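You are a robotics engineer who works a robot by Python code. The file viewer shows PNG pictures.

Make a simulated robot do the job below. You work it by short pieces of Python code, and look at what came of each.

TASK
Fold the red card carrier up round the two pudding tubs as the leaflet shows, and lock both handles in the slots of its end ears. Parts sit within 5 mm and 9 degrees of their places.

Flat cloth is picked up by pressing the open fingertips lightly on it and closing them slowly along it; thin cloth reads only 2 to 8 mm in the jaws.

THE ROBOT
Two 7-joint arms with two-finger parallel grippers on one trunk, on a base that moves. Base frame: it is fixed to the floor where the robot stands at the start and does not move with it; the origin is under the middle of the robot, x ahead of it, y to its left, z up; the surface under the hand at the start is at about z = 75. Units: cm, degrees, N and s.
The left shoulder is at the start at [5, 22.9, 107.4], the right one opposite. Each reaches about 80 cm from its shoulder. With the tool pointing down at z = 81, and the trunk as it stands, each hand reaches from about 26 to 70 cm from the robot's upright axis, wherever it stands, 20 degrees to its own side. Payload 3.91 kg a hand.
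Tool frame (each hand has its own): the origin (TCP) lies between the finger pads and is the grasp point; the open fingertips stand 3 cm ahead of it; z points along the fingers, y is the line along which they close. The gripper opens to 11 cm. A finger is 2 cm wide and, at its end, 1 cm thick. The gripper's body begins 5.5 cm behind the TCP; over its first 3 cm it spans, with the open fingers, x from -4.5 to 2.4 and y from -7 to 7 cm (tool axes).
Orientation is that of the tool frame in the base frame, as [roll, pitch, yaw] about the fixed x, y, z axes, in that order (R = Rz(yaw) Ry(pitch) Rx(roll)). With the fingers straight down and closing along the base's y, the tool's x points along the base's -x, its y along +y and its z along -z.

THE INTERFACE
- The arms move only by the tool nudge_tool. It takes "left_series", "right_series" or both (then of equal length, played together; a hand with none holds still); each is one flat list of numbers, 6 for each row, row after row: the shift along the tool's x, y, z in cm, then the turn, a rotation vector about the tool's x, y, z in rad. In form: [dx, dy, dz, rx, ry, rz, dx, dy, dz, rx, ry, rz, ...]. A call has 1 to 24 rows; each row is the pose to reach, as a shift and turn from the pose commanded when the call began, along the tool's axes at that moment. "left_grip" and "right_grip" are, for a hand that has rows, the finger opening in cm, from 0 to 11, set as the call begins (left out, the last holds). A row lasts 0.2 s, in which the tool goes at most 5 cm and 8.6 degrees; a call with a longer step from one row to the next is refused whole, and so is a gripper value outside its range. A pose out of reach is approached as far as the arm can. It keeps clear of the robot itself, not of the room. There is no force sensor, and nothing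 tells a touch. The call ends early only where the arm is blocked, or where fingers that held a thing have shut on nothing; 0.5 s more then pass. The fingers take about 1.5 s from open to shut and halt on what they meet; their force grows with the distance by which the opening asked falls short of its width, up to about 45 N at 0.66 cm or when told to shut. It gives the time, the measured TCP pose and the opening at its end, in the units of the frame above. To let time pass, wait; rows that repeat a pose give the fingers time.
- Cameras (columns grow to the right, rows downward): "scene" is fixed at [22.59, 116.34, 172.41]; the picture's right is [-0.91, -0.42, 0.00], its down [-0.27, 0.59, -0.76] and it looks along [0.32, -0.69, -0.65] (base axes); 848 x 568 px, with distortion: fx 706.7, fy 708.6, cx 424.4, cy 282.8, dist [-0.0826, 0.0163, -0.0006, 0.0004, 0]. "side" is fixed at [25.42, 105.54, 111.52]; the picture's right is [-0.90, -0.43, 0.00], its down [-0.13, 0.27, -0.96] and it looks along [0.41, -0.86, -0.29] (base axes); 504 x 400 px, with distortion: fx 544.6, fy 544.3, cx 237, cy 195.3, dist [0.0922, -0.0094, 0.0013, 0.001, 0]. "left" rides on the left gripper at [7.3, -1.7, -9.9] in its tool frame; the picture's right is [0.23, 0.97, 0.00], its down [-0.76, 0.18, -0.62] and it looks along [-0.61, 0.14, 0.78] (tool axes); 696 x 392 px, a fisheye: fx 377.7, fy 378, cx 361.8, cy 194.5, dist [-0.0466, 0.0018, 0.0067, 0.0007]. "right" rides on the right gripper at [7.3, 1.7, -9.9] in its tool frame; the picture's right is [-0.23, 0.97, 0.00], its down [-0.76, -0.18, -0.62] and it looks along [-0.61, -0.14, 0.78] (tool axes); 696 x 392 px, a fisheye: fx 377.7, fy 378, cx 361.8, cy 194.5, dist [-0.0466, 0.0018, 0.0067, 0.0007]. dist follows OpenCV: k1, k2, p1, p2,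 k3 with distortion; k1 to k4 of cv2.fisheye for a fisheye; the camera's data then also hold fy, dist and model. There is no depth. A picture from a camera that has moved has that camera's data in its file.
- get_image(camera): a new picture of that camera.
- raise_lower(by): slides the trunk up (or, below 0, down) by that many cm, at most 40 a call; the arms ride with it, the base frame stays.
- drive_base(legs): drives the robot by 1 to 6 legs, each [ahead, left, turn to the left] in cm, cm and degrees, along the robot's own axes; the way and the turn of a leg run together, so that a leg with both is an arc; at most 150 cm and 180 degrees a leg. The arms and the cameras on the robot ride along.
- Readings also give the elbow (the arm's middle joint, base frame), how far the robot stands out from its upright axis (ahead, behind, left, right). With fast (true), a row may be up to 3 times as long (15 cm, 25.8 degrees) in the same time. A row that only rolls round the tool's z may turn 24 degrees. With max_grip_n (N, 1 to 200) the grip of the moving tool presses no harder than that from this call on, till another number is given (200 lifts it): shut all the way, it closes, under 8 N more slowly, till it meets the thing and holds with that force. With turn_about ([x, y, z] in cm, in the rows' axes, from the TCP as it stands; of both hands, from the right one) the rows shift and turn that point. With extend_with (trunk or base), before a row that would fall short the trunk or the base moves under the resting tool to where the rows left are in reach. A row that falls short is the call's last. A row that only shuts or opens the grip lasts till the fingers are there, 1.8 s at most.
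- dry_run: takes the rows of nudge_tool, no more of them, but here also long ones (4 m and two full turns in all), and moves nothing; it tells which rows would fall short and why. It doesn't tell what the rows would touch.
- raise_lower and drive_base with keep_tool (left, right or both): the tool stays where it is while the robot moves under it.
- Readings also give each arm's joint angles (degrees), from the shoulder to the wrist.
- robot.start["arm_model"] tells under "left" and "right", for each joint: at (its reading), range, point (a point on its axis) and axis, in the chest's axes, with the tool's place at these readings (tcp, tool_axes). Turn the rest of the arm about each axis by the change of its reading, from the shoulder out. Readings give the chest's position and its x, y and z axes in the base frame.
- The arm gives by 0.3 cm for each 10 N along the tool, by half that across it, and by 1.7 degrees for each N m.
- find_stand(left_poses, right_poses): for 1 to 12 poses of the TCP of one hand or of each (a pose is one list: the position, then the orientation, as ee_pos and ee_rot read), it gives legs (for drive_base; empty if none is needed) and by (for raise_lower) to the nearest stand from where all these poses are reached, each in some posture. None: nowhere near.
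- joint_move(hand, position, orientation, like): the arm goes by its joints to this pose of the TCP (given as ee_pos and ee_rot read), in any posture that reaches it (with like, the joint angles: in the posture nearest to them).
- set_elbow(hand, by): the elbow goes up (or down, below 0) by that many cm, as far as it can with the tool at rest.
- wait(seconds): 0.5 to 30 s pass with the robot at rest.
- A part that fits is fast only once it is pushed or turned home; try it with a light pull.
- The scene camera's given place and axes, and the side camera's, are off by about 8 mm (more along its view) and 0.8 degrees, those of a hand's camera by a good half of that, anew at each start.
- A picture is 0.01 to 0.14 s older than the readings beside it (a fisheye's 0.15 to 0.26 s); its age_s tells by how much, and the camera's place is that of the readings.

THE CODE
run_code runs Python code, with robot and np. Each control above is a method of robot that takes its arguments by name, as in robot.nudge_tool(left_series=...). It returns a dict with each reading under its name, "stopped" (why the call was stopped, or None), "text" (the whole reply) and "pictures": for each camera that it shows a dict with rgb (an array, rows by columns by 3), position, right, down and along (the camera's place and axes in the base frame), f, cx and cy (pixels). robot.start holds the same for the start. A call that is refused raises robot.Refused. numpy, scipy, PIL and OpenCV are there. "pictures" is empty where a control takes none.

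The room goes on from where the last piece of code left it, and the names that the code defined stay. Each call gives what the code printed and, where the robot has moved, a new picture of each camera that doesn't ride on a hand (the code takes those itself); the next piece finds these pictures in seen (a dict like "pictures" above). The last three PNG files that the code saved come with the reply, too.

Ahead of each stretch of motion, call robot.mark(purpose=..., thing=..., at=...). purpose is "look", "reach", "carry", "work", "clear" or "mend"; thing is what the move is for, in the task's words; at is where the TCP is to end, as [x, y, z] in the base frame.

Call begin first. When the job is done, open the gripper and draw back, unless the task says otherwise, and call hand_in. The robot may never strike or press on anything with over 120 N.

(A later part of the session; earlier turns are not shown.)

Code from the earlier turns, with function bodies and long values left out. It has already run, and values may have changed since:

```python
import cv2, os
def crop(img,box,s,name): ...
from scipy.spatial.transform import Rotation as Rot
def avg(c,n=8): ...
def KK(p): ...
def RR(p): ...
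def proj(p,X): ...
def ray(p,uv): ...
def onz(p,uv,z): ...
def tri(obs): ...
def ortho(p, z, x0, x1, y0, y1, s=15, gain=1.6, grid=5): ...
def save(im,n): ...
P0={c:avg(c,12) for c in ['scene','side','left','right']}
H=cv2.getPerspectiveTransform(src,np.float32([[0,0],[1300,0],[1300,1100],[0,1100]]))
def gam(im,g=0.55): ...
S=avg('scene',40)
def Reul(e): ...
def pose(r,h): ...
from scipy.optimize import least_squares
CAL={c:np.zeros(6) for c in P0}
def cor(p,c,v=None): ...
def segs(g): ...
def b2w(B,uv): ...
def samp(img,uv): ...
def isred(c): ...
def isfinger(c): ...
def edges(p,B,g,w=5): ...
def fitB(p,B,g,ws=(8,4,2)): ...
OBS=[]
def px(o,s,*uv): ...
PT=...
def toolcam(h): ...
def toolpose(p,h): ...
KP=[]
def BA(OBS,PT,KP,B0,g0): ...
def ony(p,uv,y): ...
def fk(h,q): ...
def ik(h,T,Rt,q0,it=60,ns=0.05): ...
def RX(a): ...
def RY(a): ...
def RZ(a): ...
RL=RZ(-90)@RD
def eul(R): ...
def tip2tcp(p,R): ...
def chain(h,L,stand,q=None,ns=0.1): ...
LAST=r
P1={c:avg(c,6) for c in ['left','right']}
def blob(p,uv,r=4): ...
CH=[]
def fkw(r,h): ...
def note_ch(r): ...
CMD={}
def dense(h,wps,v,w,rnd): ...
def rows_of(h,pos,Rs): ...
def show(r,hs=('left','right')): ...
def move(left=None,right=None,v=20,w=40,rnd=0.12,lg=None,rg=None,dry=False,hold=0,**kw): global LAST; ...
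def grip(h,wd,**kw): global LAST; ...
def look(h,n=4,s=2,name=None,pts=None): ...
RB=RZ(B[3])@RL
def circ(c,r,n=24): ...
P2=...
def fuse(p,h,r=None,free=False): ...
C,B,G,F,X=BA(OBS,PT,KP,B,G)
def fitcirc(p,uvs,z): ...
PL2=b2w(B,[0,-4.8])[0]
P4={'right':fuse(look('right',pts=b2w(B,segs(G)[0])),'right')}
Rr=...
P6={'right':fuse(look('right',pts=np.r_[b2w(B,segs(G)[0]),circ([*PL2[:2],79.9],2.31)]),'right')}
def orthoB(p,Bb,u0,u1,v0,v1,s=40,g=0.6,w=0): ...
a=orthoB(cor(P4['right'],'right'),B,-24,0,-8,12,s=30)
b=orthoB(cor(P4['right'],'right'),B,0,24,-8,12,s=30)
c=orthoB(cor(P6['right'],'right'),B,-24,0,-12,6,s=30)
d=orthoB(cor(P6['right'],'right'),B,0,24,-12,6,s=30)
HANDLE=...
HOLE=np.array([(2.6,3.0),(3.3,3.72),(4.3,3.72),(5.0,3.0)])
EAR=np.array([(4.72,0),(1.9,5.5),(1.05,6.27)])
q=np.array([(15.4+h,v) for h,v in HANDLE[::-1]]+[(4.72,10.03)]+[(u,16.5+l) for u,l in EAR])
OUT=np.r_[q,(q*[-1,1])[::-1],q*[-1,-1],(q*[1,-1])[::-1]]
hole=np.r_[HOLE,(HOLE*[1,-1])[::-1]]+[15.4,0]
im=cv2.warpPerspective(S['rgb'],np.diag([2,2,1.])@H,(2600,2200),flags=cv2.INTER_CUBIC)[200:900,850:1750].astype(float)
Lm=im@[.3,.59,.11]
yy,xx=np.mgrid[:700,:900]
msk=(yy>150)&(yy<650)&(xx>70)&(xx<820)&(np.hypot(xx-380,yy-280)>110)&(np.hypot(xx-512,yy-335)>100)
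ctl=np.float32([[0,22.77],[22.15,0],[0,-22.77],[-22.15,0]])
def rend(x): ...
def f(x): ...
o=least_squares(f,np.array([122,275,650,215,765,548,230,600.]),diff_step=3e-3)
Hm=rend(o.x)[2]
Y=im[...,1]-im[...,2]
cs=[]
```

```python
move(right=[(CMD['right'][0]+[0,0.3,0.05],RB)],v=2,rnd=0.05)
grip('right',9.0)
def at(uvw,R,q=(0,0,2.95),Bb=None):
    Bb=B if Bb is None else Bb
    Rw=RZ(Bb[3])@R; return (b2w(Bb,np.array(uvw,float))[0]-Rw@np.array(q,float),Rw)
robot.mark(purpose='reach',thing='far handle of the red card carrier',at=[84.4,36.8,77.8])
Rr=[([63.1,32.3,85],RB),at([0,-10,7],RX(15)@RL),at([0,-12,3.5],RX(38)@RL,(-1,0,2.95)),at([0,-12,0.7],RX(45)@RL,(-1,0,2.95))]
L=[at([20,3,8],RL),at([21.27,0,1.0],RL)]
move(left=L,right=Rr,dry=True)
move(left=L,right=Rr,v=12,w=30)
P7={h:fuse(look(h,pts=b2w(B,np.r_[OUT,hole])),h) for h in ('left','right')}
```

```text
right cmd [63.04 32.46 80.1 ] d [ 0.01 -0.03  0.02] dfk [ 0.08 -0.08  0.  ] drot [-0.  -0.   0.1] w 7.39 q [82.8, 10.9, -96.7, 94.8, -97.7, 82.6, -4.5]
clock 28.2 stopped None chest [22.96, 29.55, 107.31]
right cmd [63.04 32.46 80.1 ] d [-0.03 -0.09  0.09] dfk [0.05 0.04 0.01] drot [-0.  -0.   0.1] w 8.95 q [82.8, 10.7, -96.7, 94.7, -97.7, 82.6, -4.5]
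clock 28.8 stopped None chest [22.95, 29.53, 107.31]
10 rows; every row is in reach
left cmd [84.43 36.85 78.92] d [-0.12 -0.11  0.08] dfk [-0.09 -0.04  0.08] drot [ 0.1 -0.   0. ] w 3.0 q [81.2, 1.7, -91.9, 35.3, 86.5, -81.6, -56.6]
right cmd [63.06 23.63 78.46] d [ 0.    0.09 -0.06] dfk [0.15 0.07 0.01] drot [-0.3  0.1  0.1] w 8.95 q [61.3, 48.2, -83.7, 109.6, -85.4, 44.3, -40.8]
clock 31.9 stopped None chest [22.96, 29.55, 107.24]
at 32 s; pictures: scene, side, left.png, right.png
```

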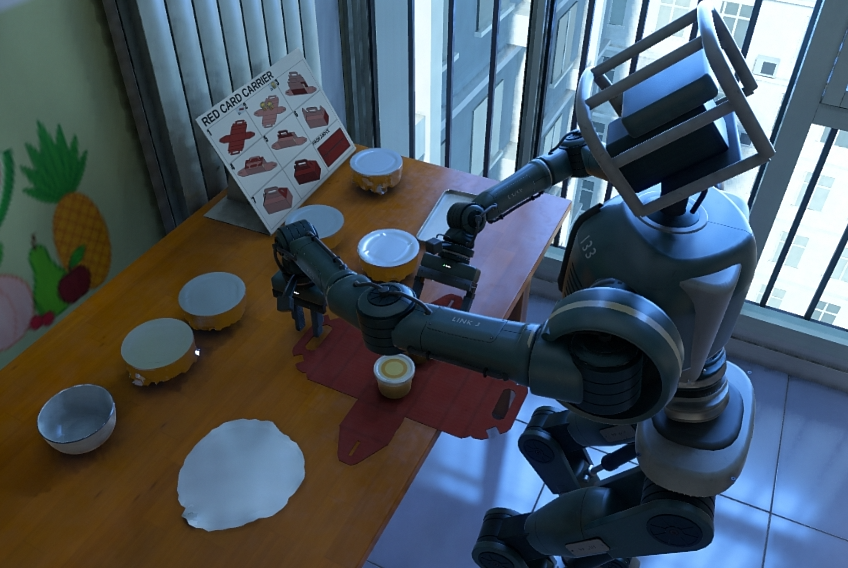

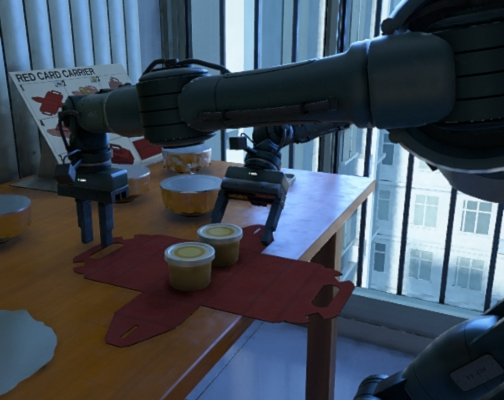

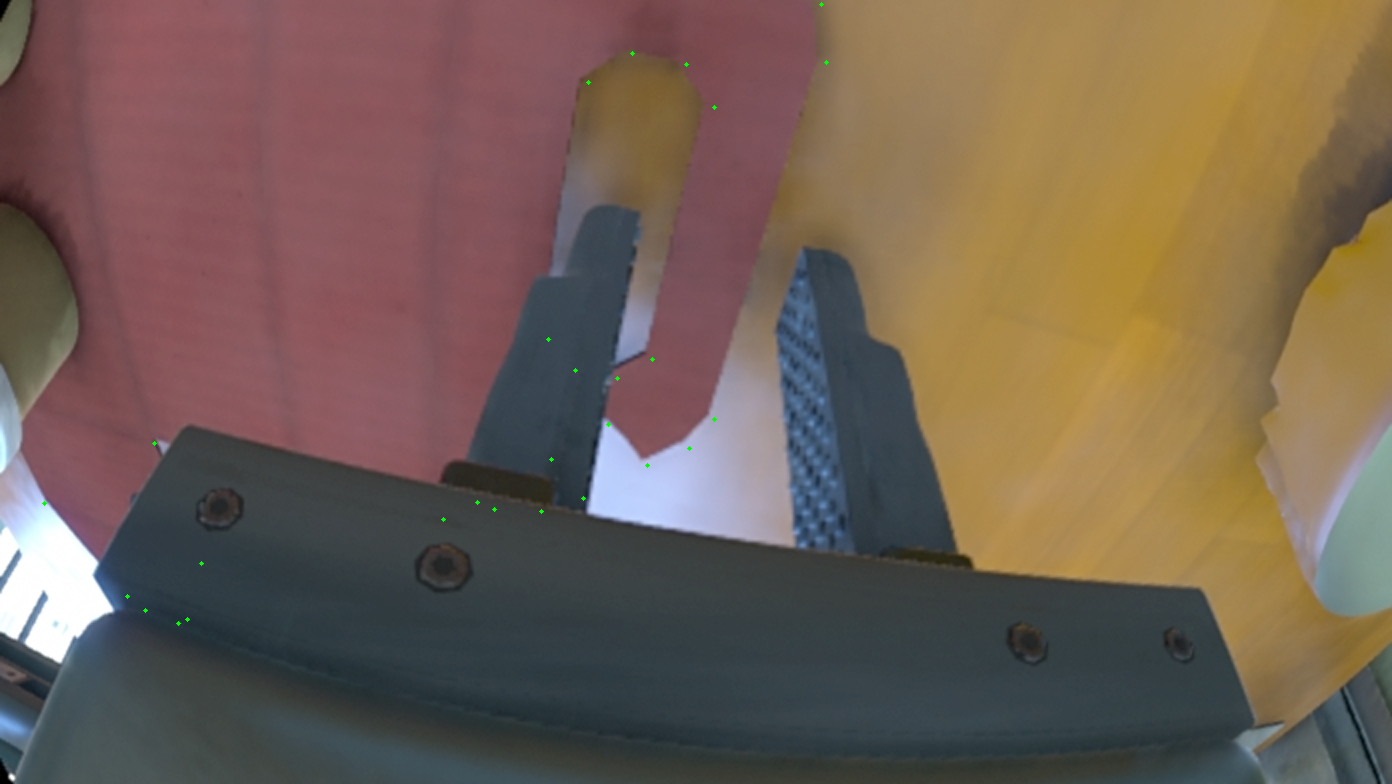

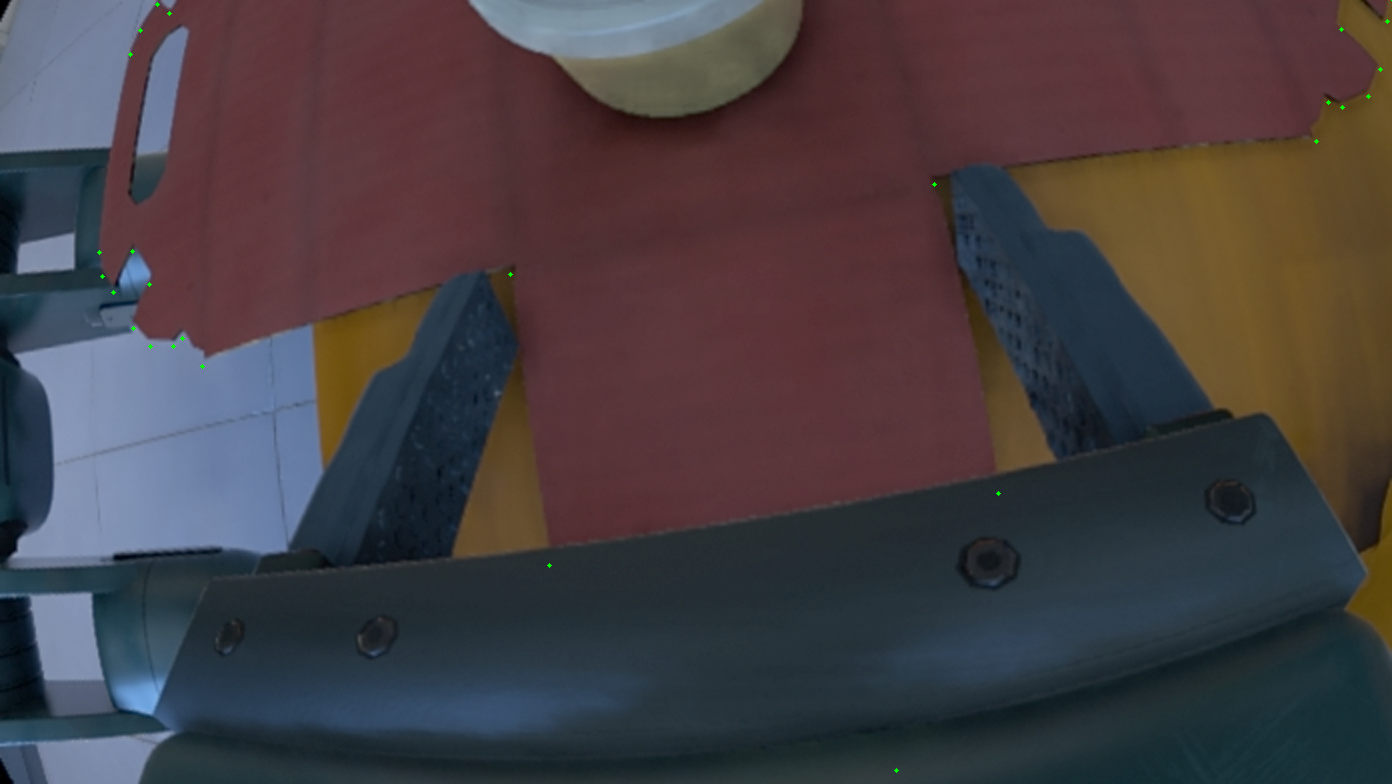

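```python
for Pn,h in ((P4,'right'),(P6,'right'),(P7,'right'),(P7,'left')):
    Bc,E,m=fitB(cor(Pn[h],h),B,G,ws=(6,3,2)); print(h,Bc.round(2),len(E[0]),m); OBS.append((h,Pn[h],E))
C,B2,G2,F,X=BA(OBS,PT,KP,B,G)
```

```text
right [63.13 37.13 75.04  0.18] 15 0.32369441386389775
right [63.18 36.9  74.99 -0.46] 15 0.1742984074572388
right [63.26 37.04 75.07 -0.47] 13 0.21139175242341846
left [63.14 36.92 74.89 -0.47] 12 0.11196898416098339
[0.31, 0.6, 0.61, 0.61, 0.44, 0.22, 0.46, 1.12, 0.95, 1.23, 1.53, 0.76, 0.46, 0.37, 0.19, 0.7, 0.14, 0.32, 0.2, 0.05, 0.08, 0.08, 0.14, 0.12, 0.16, 0.19, 0.49, 0.94, 0.35, 0.77, 0.15, 0.83, 0.46]
{'scene': array([ 0.16, -0.85,  0.77, -0.82, -0.24, -0.22]), 'side': array([ 0.12,  0.2 ,  0.69, -0.06,  0.14,  0.19]), 'left': array([ 0.22,  0.11,  0.32, -0.19,  0.15, -0.4 ]), 'right': array([ 0.09,  0.22,  0.69, -0.44,  0.06,  0.14])}
B [63.17 37.   75.01 -0.44] [0.03 0.03 0.06 0.06] g [10.03  4.73 22.11 22.76 16.37 17.92 20.21  1.75] F [5.54 2.89 0.96]
{'t1': array([73.  , -3.77, 80.06]), 't2': array([ 73.69, -14.77,  80.05]), 'corner': array([ 51.25, -30.13,  74.5 ]), 'crumb': array([92.01, 23.65, 75.02])}
at 32 s; pictures: none, as the robot has not moved
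```

```python
CAL.update(C);B=B2;G=G2
move(left=[at([21.3,0,-0.28],RL)],right=[at([0,-12,0.4],RX(45)@RL,(-1,0,2.95)),at([0,-12,-0.25],RX(45)@RL,(-1,0,2.95))],v={'left':1.5,'right':[0.5,1.5]},rg=6.0)
P8={h:fuse(look(h,pts=b2w(B,np.r_[OUT,hole])),h) for h in ('left','right')}
for h in P8: print(h,toolpose(P8[h],h)[0]-CMD[h][0])
```

```text
left cmd [84.47 36.84 77.68] d [-0.1   0.01  0.33] dfk [0.07 0.07 0.23] drot [-0.  -0.1  0. ] w 3.0 q [80.1, 0.4, -91.8, 32.2, 86.2, -80.7, -58.3]
right cmd [63.07 23.62 77.56] d [ 0.07 -0.06  0.5 ] dfk [0.09 0.04 0.42] drot [ 0.1 -0.   0.1] w 5.97 q [60.4, 48.2, -83.6, 109.1, -85.1, 43.7, -42.1]
clock 35.5 stopped None chest [22.81, 29.53, 107.29]
left [-0.00919429  0.02565903  0.29989146]
right [0.07211674 0.04352698 0.45486947]
at 36 s; pictures: scene, side, left.png, right.png
```

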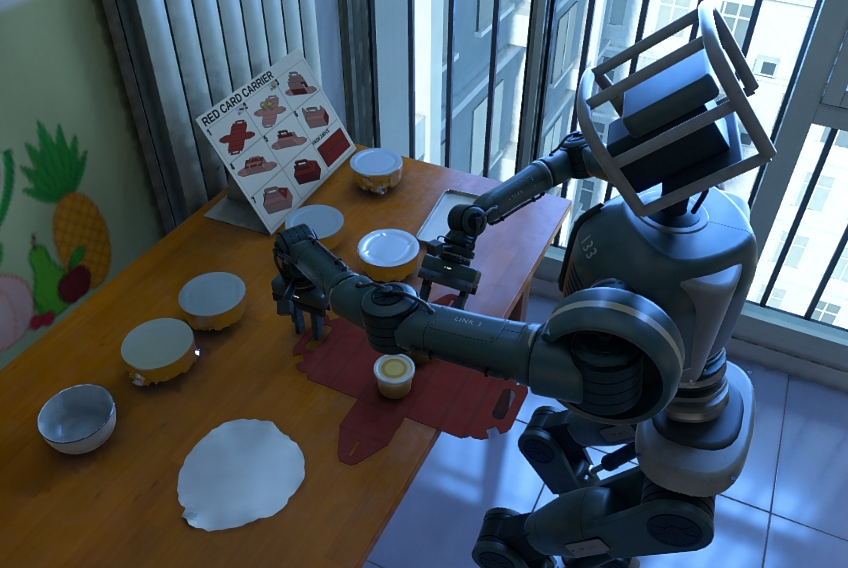

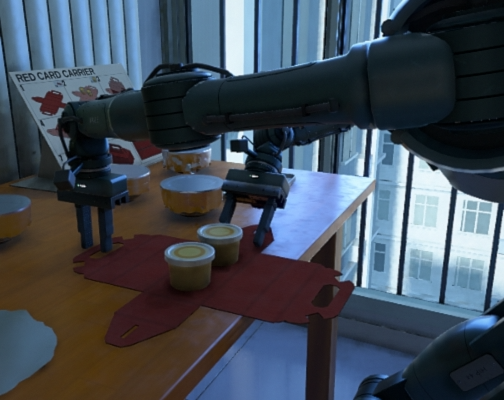

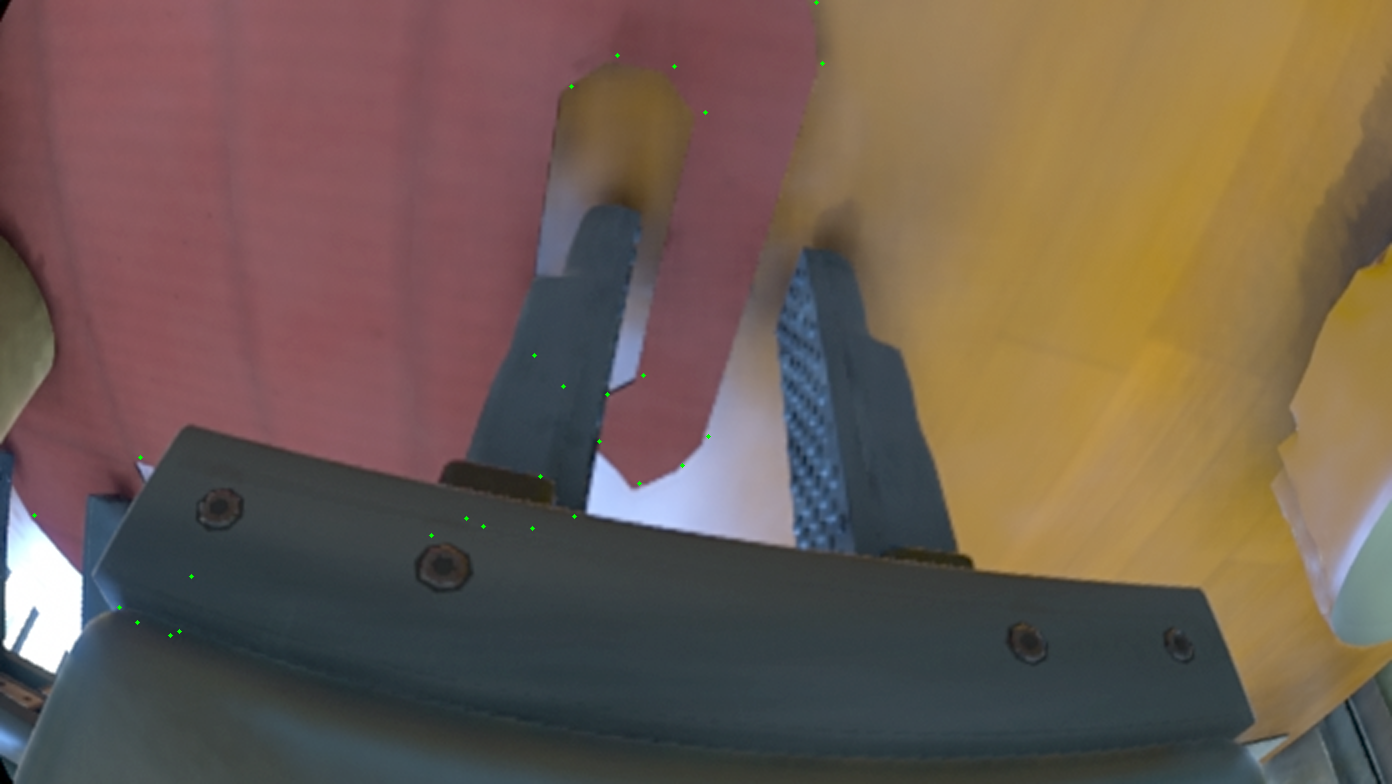

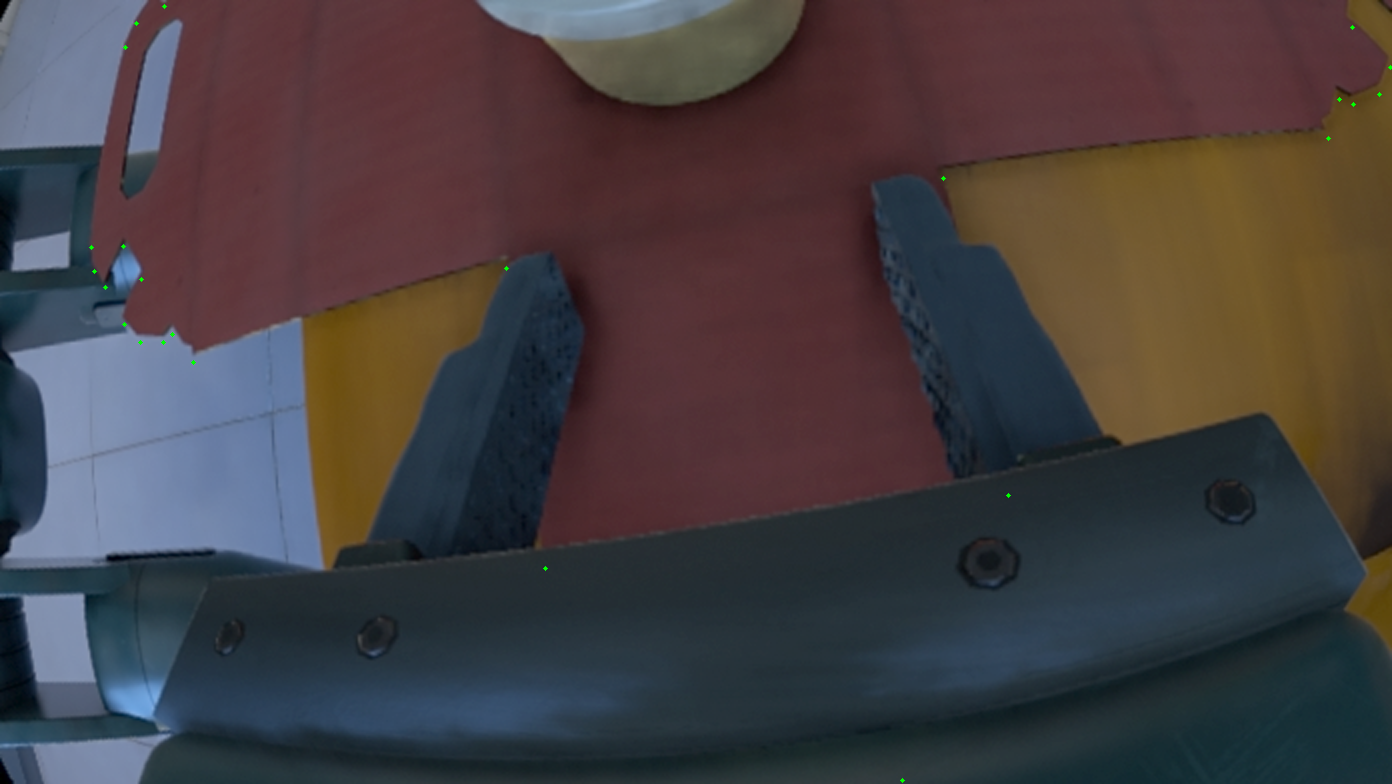

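```python
move(left=[(CMD['left'][0]+[0,0,0.17],CMD['left'][1])],right=[(CMD['right'][0]+[0,0,0.12],CMD['right'][1])],v=2,rnd=0,lg=0,hold=6,max_grip_n=10)
P9={'left':fuse(look('left'),'left')}
```

```text
left cmd [84.47 36.84 77.85] d [-0.15  0.01  0.16] dfk [-0.03 -0.08  0.13] drot [ 0.   0.1 -0.1] w 1.71 q [80.1, 0.5, -91.6, 32.6, 86.2, -80.8, -58.2]
right cmd [63.07 23.62 77.68] d [ 0.09 -0.05  0.38] dfk [0.11 0.05 0.37] drot [ 0.1 -0.   0. ] w 5.97 q [60.5, 48.2, -83.6, 109.2, -85.3, 43.7, -41.8]
clock 37.0 stopped None chest [22.84, 29.53, 107.27]
at 37 s; pictures: scene, side, left.png
```

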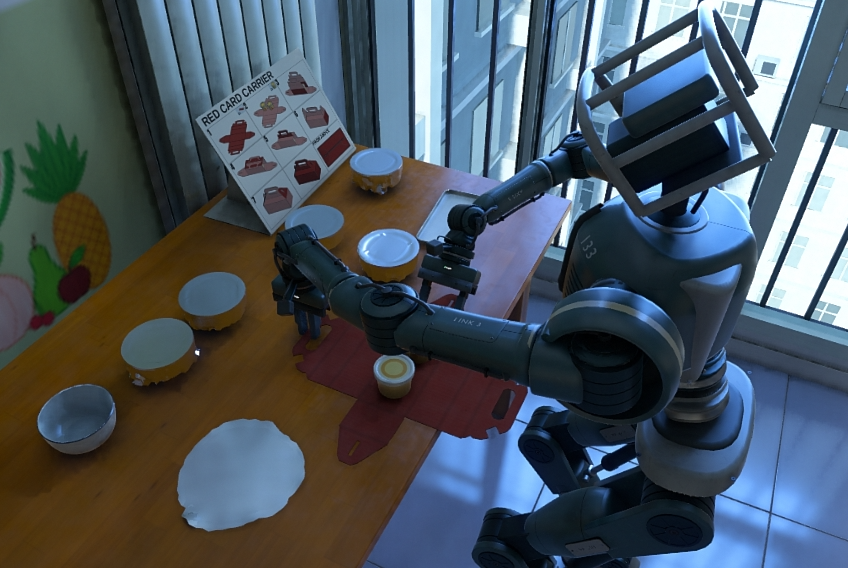

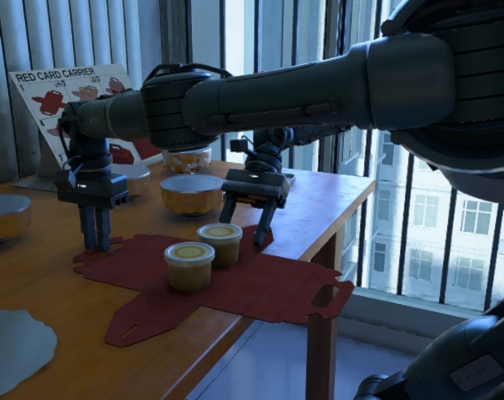

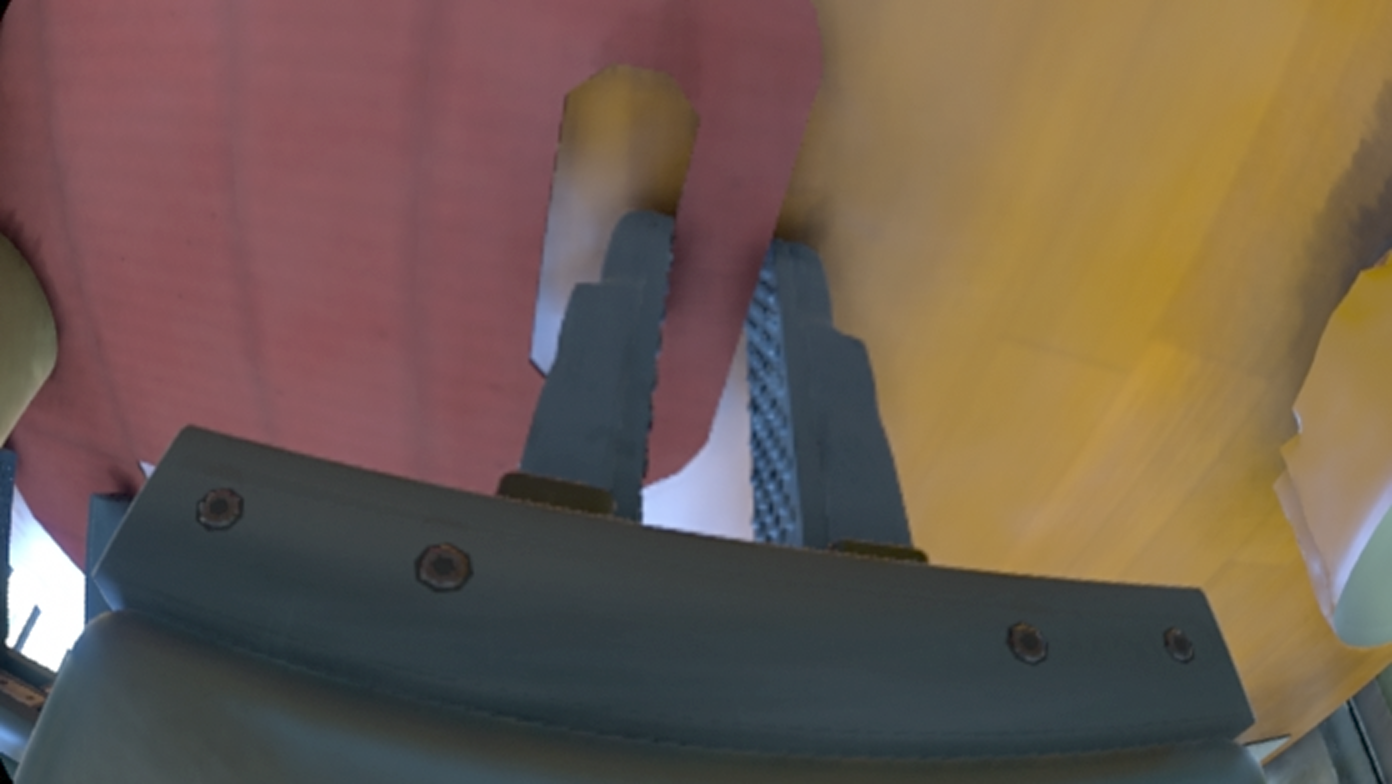

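```python
B[2]=75.08
LW,LR,U0=6.2,4.5,4.7
def cs(a): return np.array([np.cos(np.radians(a)),np.sin(np.radians(a))])
def flap(a,b,c,l): return np.array([U0,0])+LW*cs(a)+LR*cs(a+b)+l*cs(a+b-c)
def farpose(a,b,c):
    u,w=flap(a,b,c,5.88); return at([u,0,w],RY(-(a+b-c))@RL,(0,0,2.89))
def interp(keys,n=6):
    keys=np.array(keys,float); return [k0+(k1-k0)*s for k0,k1 in zip(keys[:-1],keys[1:]) for s in np.linspace(0,1,n+1)[1:]]
def flaplines(a,b,c,sg=1):
    p0=np.array([U0,0]);p1=p0+LW*cs(a);p2=p1+LR*cs(a+b); f=lambda p,v:[sg*p[0],v,p[1]]
    Ls=[[f(p0,10.03),f(p1,10.03),f(p1,-10.03),f(p0,-10.03)],[f(p1,10.03),f(p2,10.03),f(p2,-10.03),f(p1,-10.03)]]
    for Q in (HANDLE,HOLE): Ls.append([f(p2+h*cs(a+b-c),v) for h,v in np.r_[Q,(Q*[1,-1])[::-1]]])
    return Ls
def endlines(a,b,sg=1):
    p0=np.array([10.2,0]);p1=p0+6.3*cs(a); f=lambda p,u:[u,sg*p[0],p[1]]
    return [[f(p0,4.72),f(p1,4.72),f(p1,-4.72),f(p0,-4.72)],[f(p1+l*cs(a+b),u) for u,l in np.r_[EAR,(EAR*[-1,1])[::-1]]],[f(p1+l*cs(a+b),u) for u,l in [(.3,1.4),(.3,4.7),(-.3,4.7),(-.3,1.4)]]]
def draw(p,c,Ls,box=None,s=2,Bb=None,g=0.65):
    im=gam(p['rgb'],g); box=box or (0,0,im.shape[1],im.shape[0]); im=cv2.resize(im[box[1]:box[3],box[0]:box[2]],None,fx=s,fy=s,interpolation=cv2.INTER_CUBIC)
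    for Q in Ls:
        Q=np.array(Q); Q=np.r_[Q,Q[:1]]; Q=np.concatenate([np.linspace(a,b,max(2,int(np.linalg.norm(b-a)/0.6)+1)) for a,b in zip(Q[:-1],Q[1:])])
        for uv in proj(cor(p,c),b2w(B if Bb is None else Bb,Q)):
            cv2.circle(im,tuple(np.clip(np.round((uv-box[:2]+0.5)*s-0.5),-9999,9999).astype(int).tolist()),1,(0,255,0),-1)
    return im
def views(Ls=[],n=4,sb=(100,140,340,350),cb=(290,250,530,460)):
    V={c:avg(c,n) for c in P0}
    for h in ('left','right'): V[h]=fuse(V[h],h); save(draw(V[h],h,Ls),h+'.png')
    save(np.hstack([draw(V['side'],'side',Ls,sb,3),draw(V['scene'],'scene',Ls,cb,3)]),'a.png'); return V
L=[farpose(*k) for k in interp([(0,0,0),(5,14,-2),(18,32,10)])]
robot.mark(purpose='work',thing='far side wall of the red card carrier',at=L[-1][0].tolist())
move(left=L,dry=True)
move(left=L,v=5,w=20)
V=views(flaplines(18,32,10))
```

```text
8 rows; every row is in reach
left cmd [79.3  36.88 86.44] d [0.05 0.09 0.29] dfk [0.15 0.07 0.14] drot [ 0.1 -0.1  0.3] w 1.71 q [92.4, 25.6, -104.3, 98.8, 48.7, -68.4, -4.5]
clock 40.2 stopped None chest [22.96, 29.59, 107.44]
at 40 s; pictures: scene, side, left.png, right.png, a.png
```

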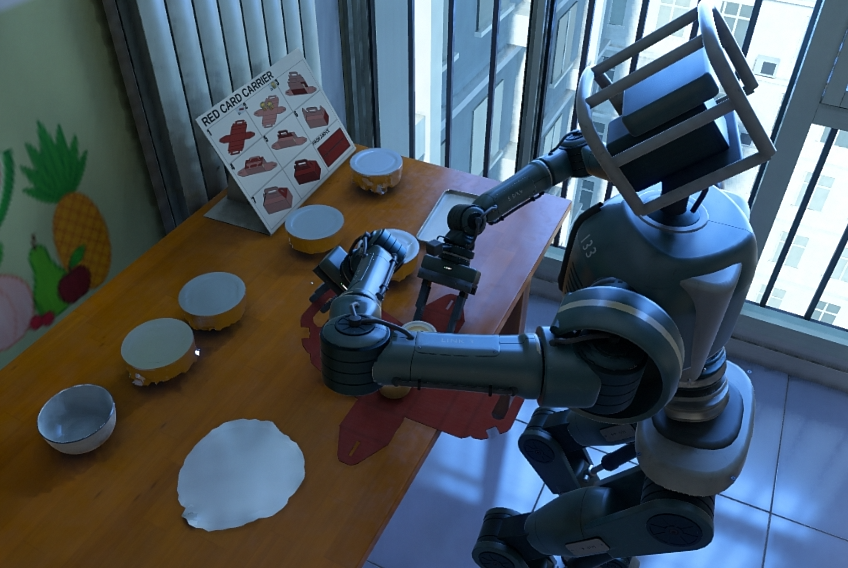

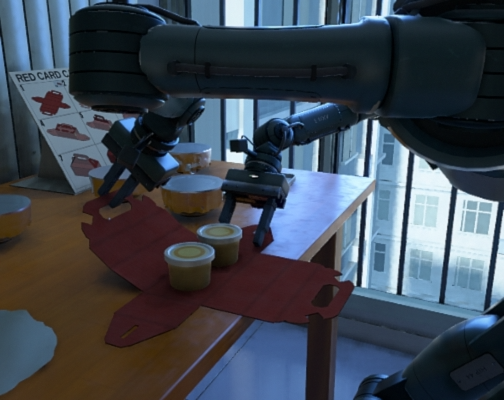

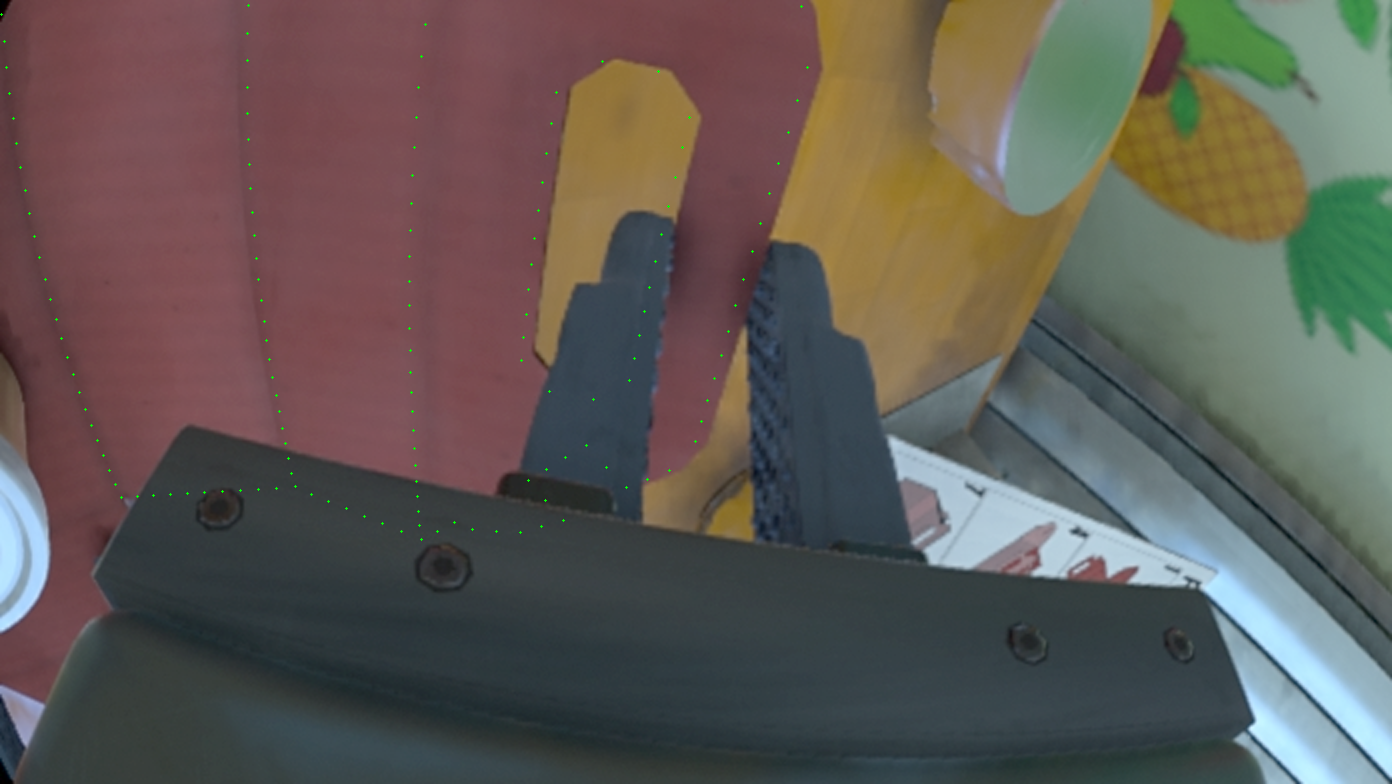

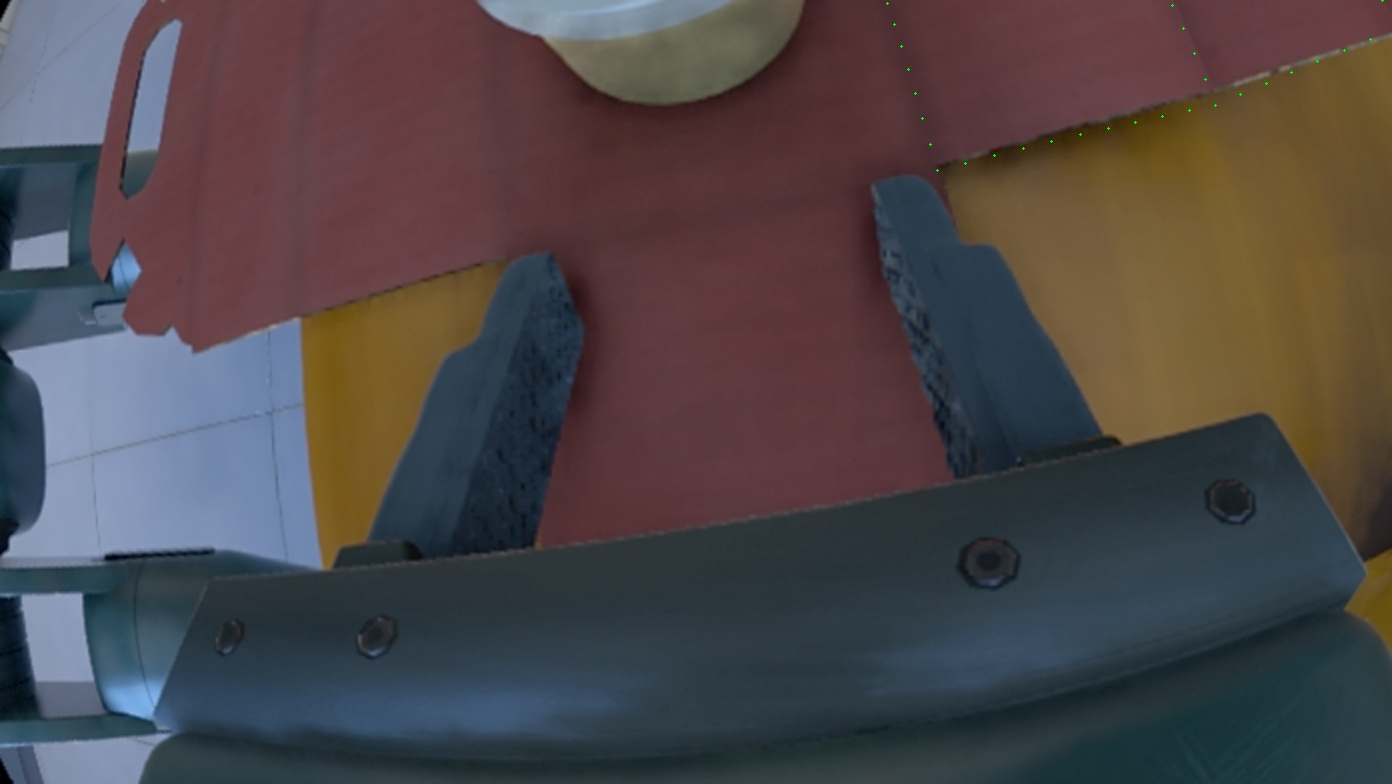

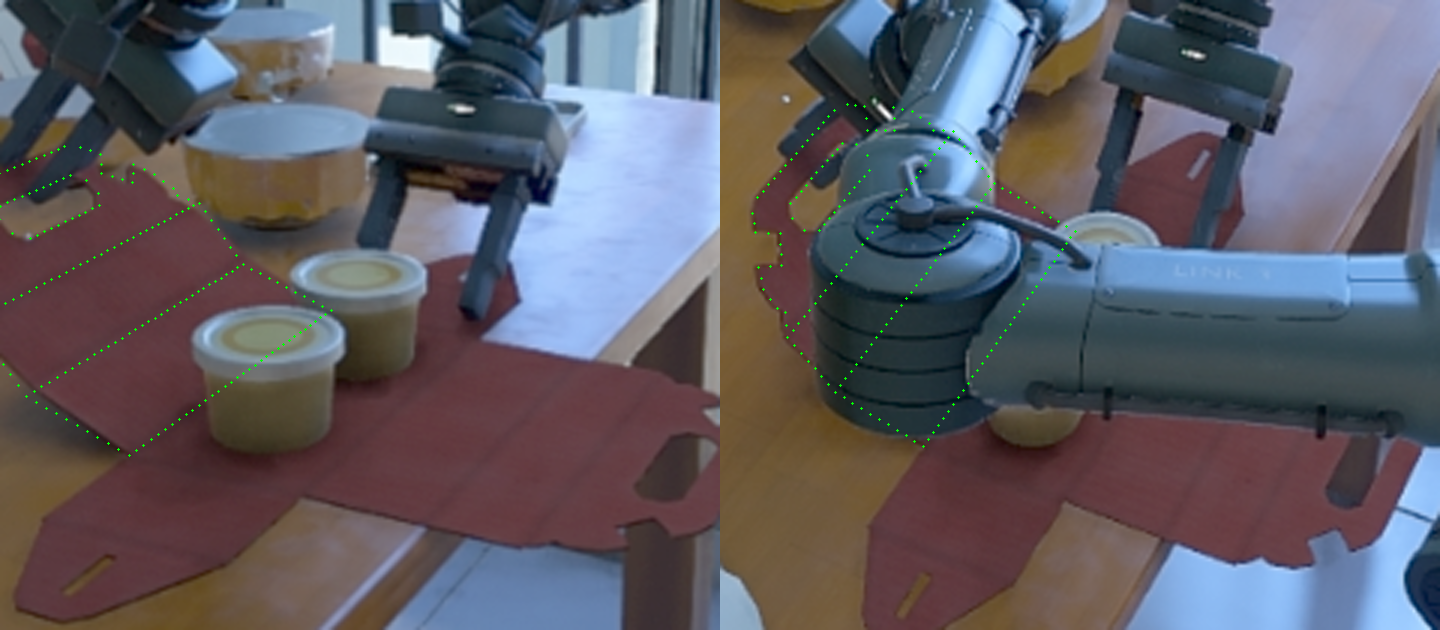

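```python
L=[farpose(*k) for k in interp([(18,32,10),(35,70,62),(48,110,110)])]
L2=[farpose(*k) for k in interp([(48,110,110),(75,100,112),(97,85,112)])]
move(left=L+L2,dry=True)
robot.mark(purpose='work',thing='far side wall, roof and handle of the red card carrier',at=L[-1][0].tolist())
move(left=L,v=5,w=20)
V=views(flaplines(48,110,110))
```

```text
8 rows; every row is in reach
STOPPED clock: 41.8
left_ee_pos: [77.31, 36.98, 88.25]
left_ee_rot: [138.9, 0.0, 89.6]
left_width: 0.05
left_joint angles: [93.8, 27.3, -103.6, 104.7, 48.1, -71.7, -2.1]
left_elbow: [55.94, 65.06, 108.79]
right_ee_pos: [63.17, 23.6, 78.1]
right_ee_rot: [179.9, -45.1, 89.8]
right_width: 5.97
right_joint angles: [60.9, 48.2, -84.4, 109.1, -84.9, 43.2, -42.2]
right_elbow: [47.69, -15.27, 96.83]
left joints allow a turn about the tool's z of: [200.0, -250.0]
trunk travel left (down, up): [-29.5, 20.8]
robot x, y, heading: [22.77, 29.69, 0.4]
stands out: [57.3, 29.5, 41.6, 51.0]
chest position: [22.98, 29.59, 107.43]
chest axes: [[1.0, 0.0047, 0.0001], [-0.0047, 1.0, 0.0], [-0.0001, 0.0, 1.0]]
stopped in row 5 (left hand): the held thing left the tool; the commanded pose is now the measured one
left cmd [69.63 36.95 87.68] d [7.68 0.03 0.57] dfk [ 7.72 -0.02  0.36] drot [0.1 6.9 0. ] w 0.05 q [93.8, 27.3, -103.6, 104.7, 48.1, -71.7, -2.1]
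clock 41.8 stopped stopped in row 5 (left hand): the held thing left the tool; the commanded pose is now the measured one chest [22.98, 29.59, 107.43]
Traceback (most recent call last):
  File "code24", line 6, in <module>
    move(left=L,v=5,w=20)
    ~~~~^^^^^^^^^^^^^^^^^
  File "code11", line 62, in move
    raise RuntimeError('stopped')
RuntimeError: stopped
at 42 s; pictures: scene, side
```

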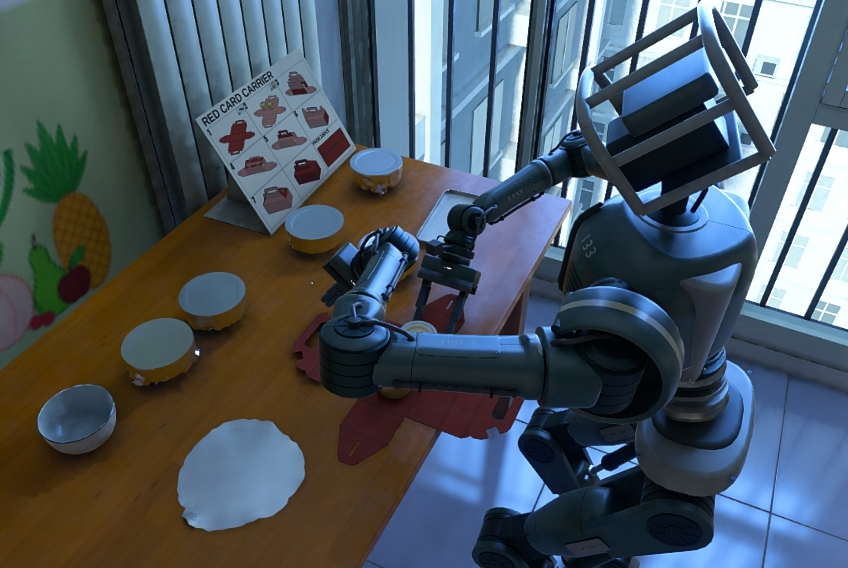

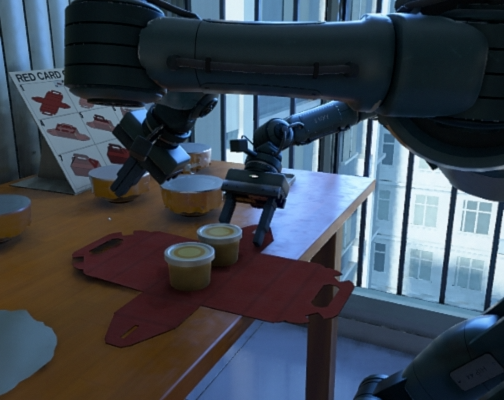

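```python
V=views(flaplines(0,6,0),sb=(55,200,215,320),cb=(280,290,440,410))
save(draw(V['side'],'side',flaplines(0,6,0),(55,200,235,320),7),'a.png')
for h in ('left','right'): print(h,pose(LAST,h)[0],toolpose(V[h],h)[0],fkw(LAST,h)[0])
```

```text
left [77.31 36.98 88.25] [77.34634113 36.98612298 88.13393057] [77.35558558 36.93549119 88.0391726 ]
right [63.17 23.6  78.1 ] [63.15280883 23.67101591 77.99184805] [63.10697147 23.68750952 77.90582505]
at 42 s; pictures: left.png, right.png, a.png
```

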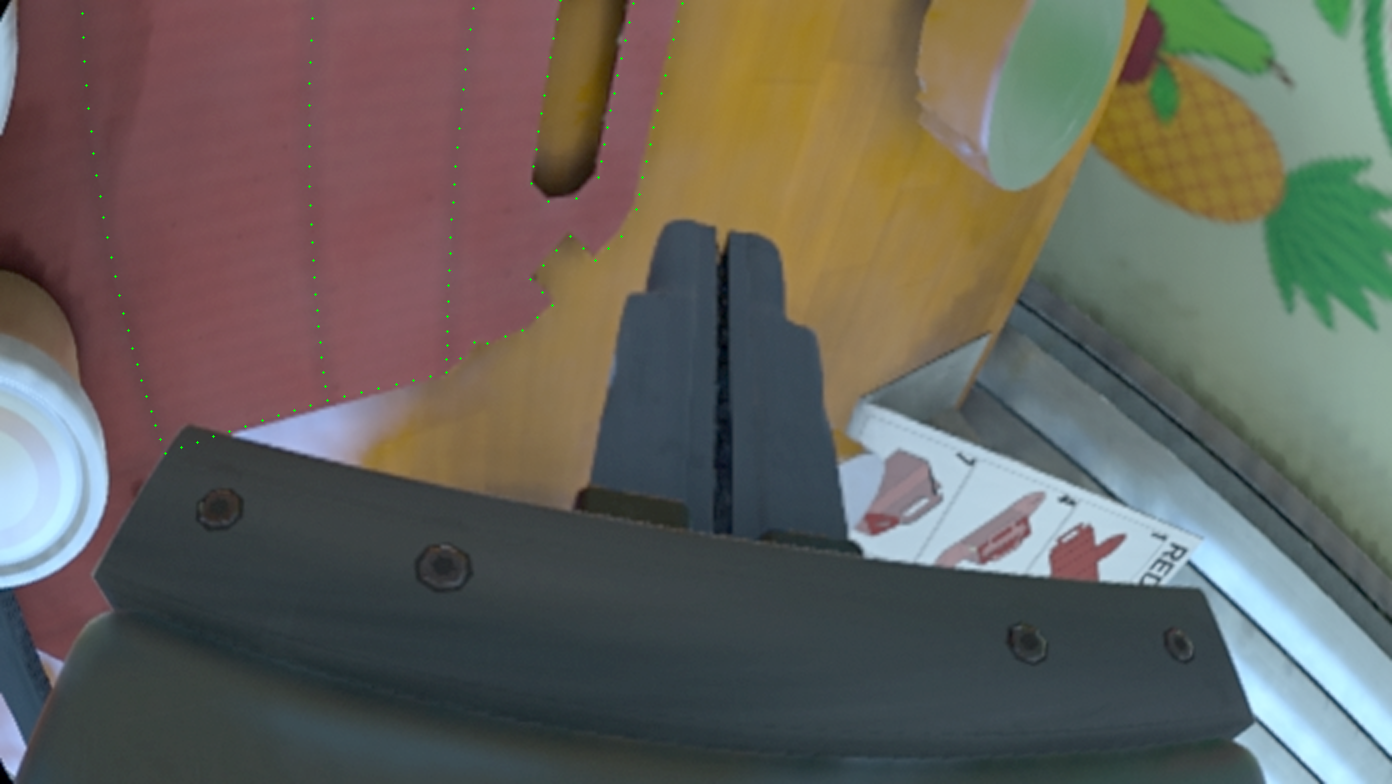

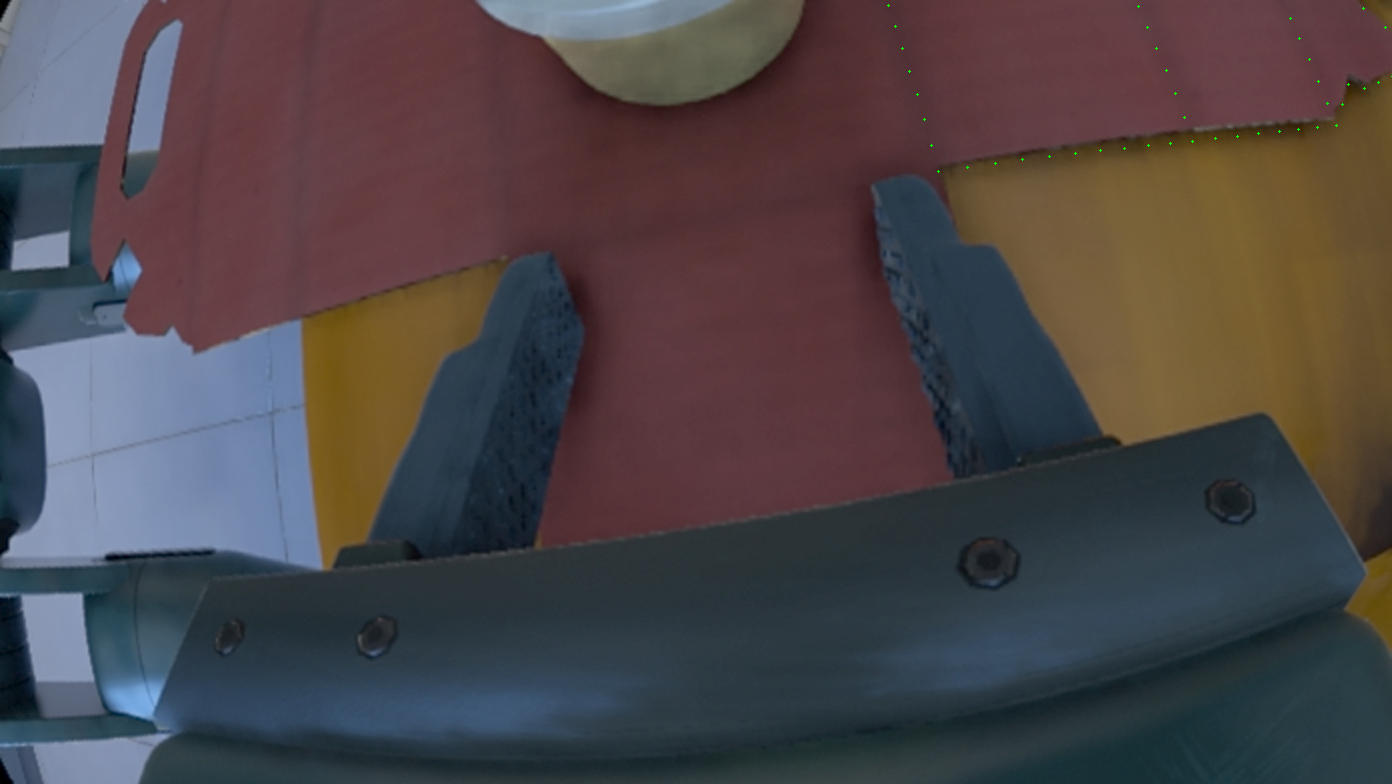

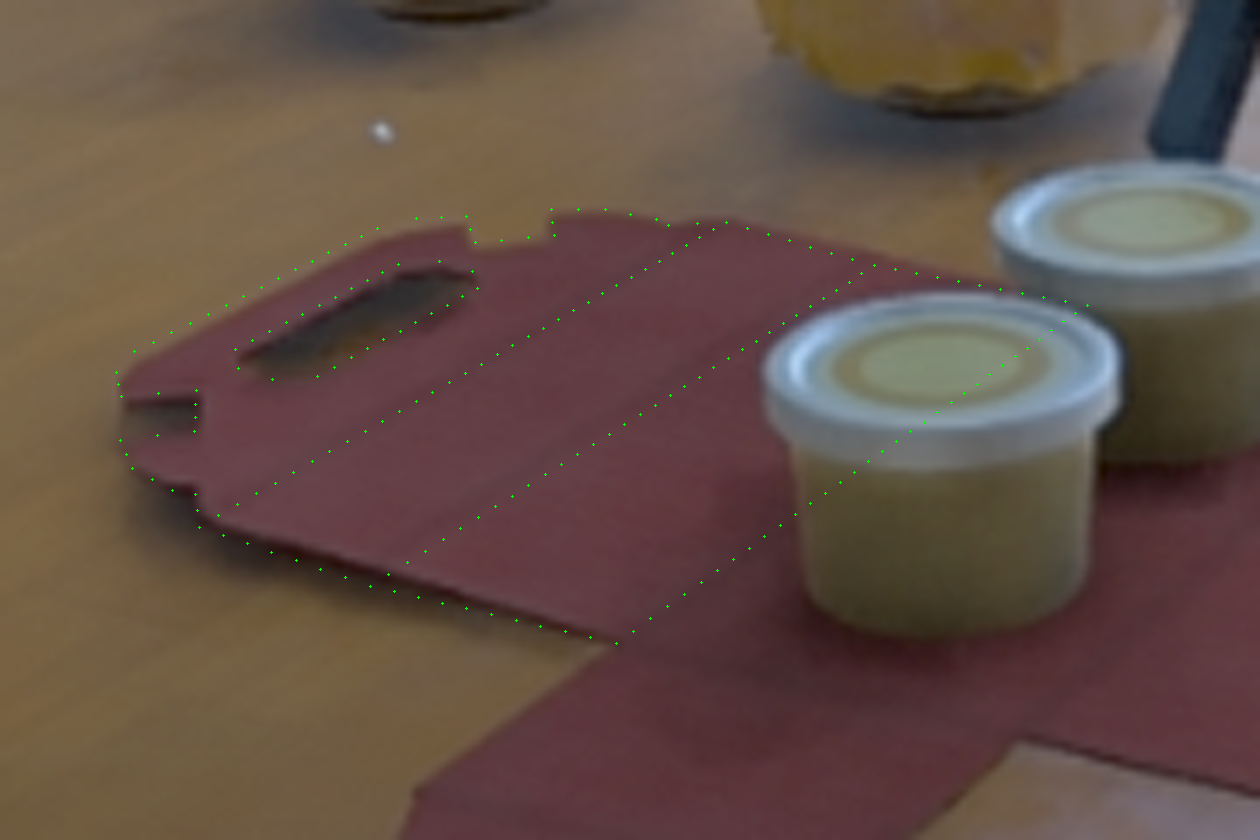

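```python
def fkw(r,h):
    cp=np.mean([c[0] for c in CH],0); cp[2]=r['chest position'][2]
    Rc=Rot.from_matrix([c[1] for c in CH]).mean().as_matrix(); t,R,_,_=fk(h,r[h+'_joint angles']); return Rc@t+cp,Rc@R
CMD['left']=toolpose(V['left'],'left')
u,w=flap(1.5,4,2,5.88); print(u,w)
QB=(0,0,2.17)
L=[at([u-0.2,0,w+4.5],RY(-8)@RL,QB),at([u-0.1,0,w+2],RY(-3)@RL,QB),at([u,0,w],RY(-3)@RL,QB)]
robot.mark(purpose='mend',thing='far handle of the red card carrier',at=L[-1][0].tolist())
move(left=L,right=[(CMD['right'][0]+[0,0,-0.2],CMD['right'][1])],v={'left':[10,6,3],'right':1},w=30,lg=3.1)
V=views(flaplines(1.5,4,2),sb=(55,170,215,310),cb=(280,270,440,410))
```

```text
21.246190922221338 0.9525683783147798
left cmd [84.3  36.84 78.2 ] d [-0.07  0.03 -0.08] dfk [ 0.07 -0.01 -0.03] drot [0. 0. 0.] w 3.05 q [81.3, 4.0, -95.2, 40.4, 86.9, -77.3, -53.5]
right cmd [63.07 23.62 77.48] d [ 0.1  -0.01  0.6 ] dfk [0.07 0.08 0.51] drot [ 0.2 -0.   0.2] w 5.97 q [60.8, 48.1, -84.3, 108.9, -84.7, 43.3, -42.4]
clock 44.8 stopped None chest [22.94, 29.58, 107.44]
at 45 s; pictures: scene, side, left.png, right.png, a.png
```

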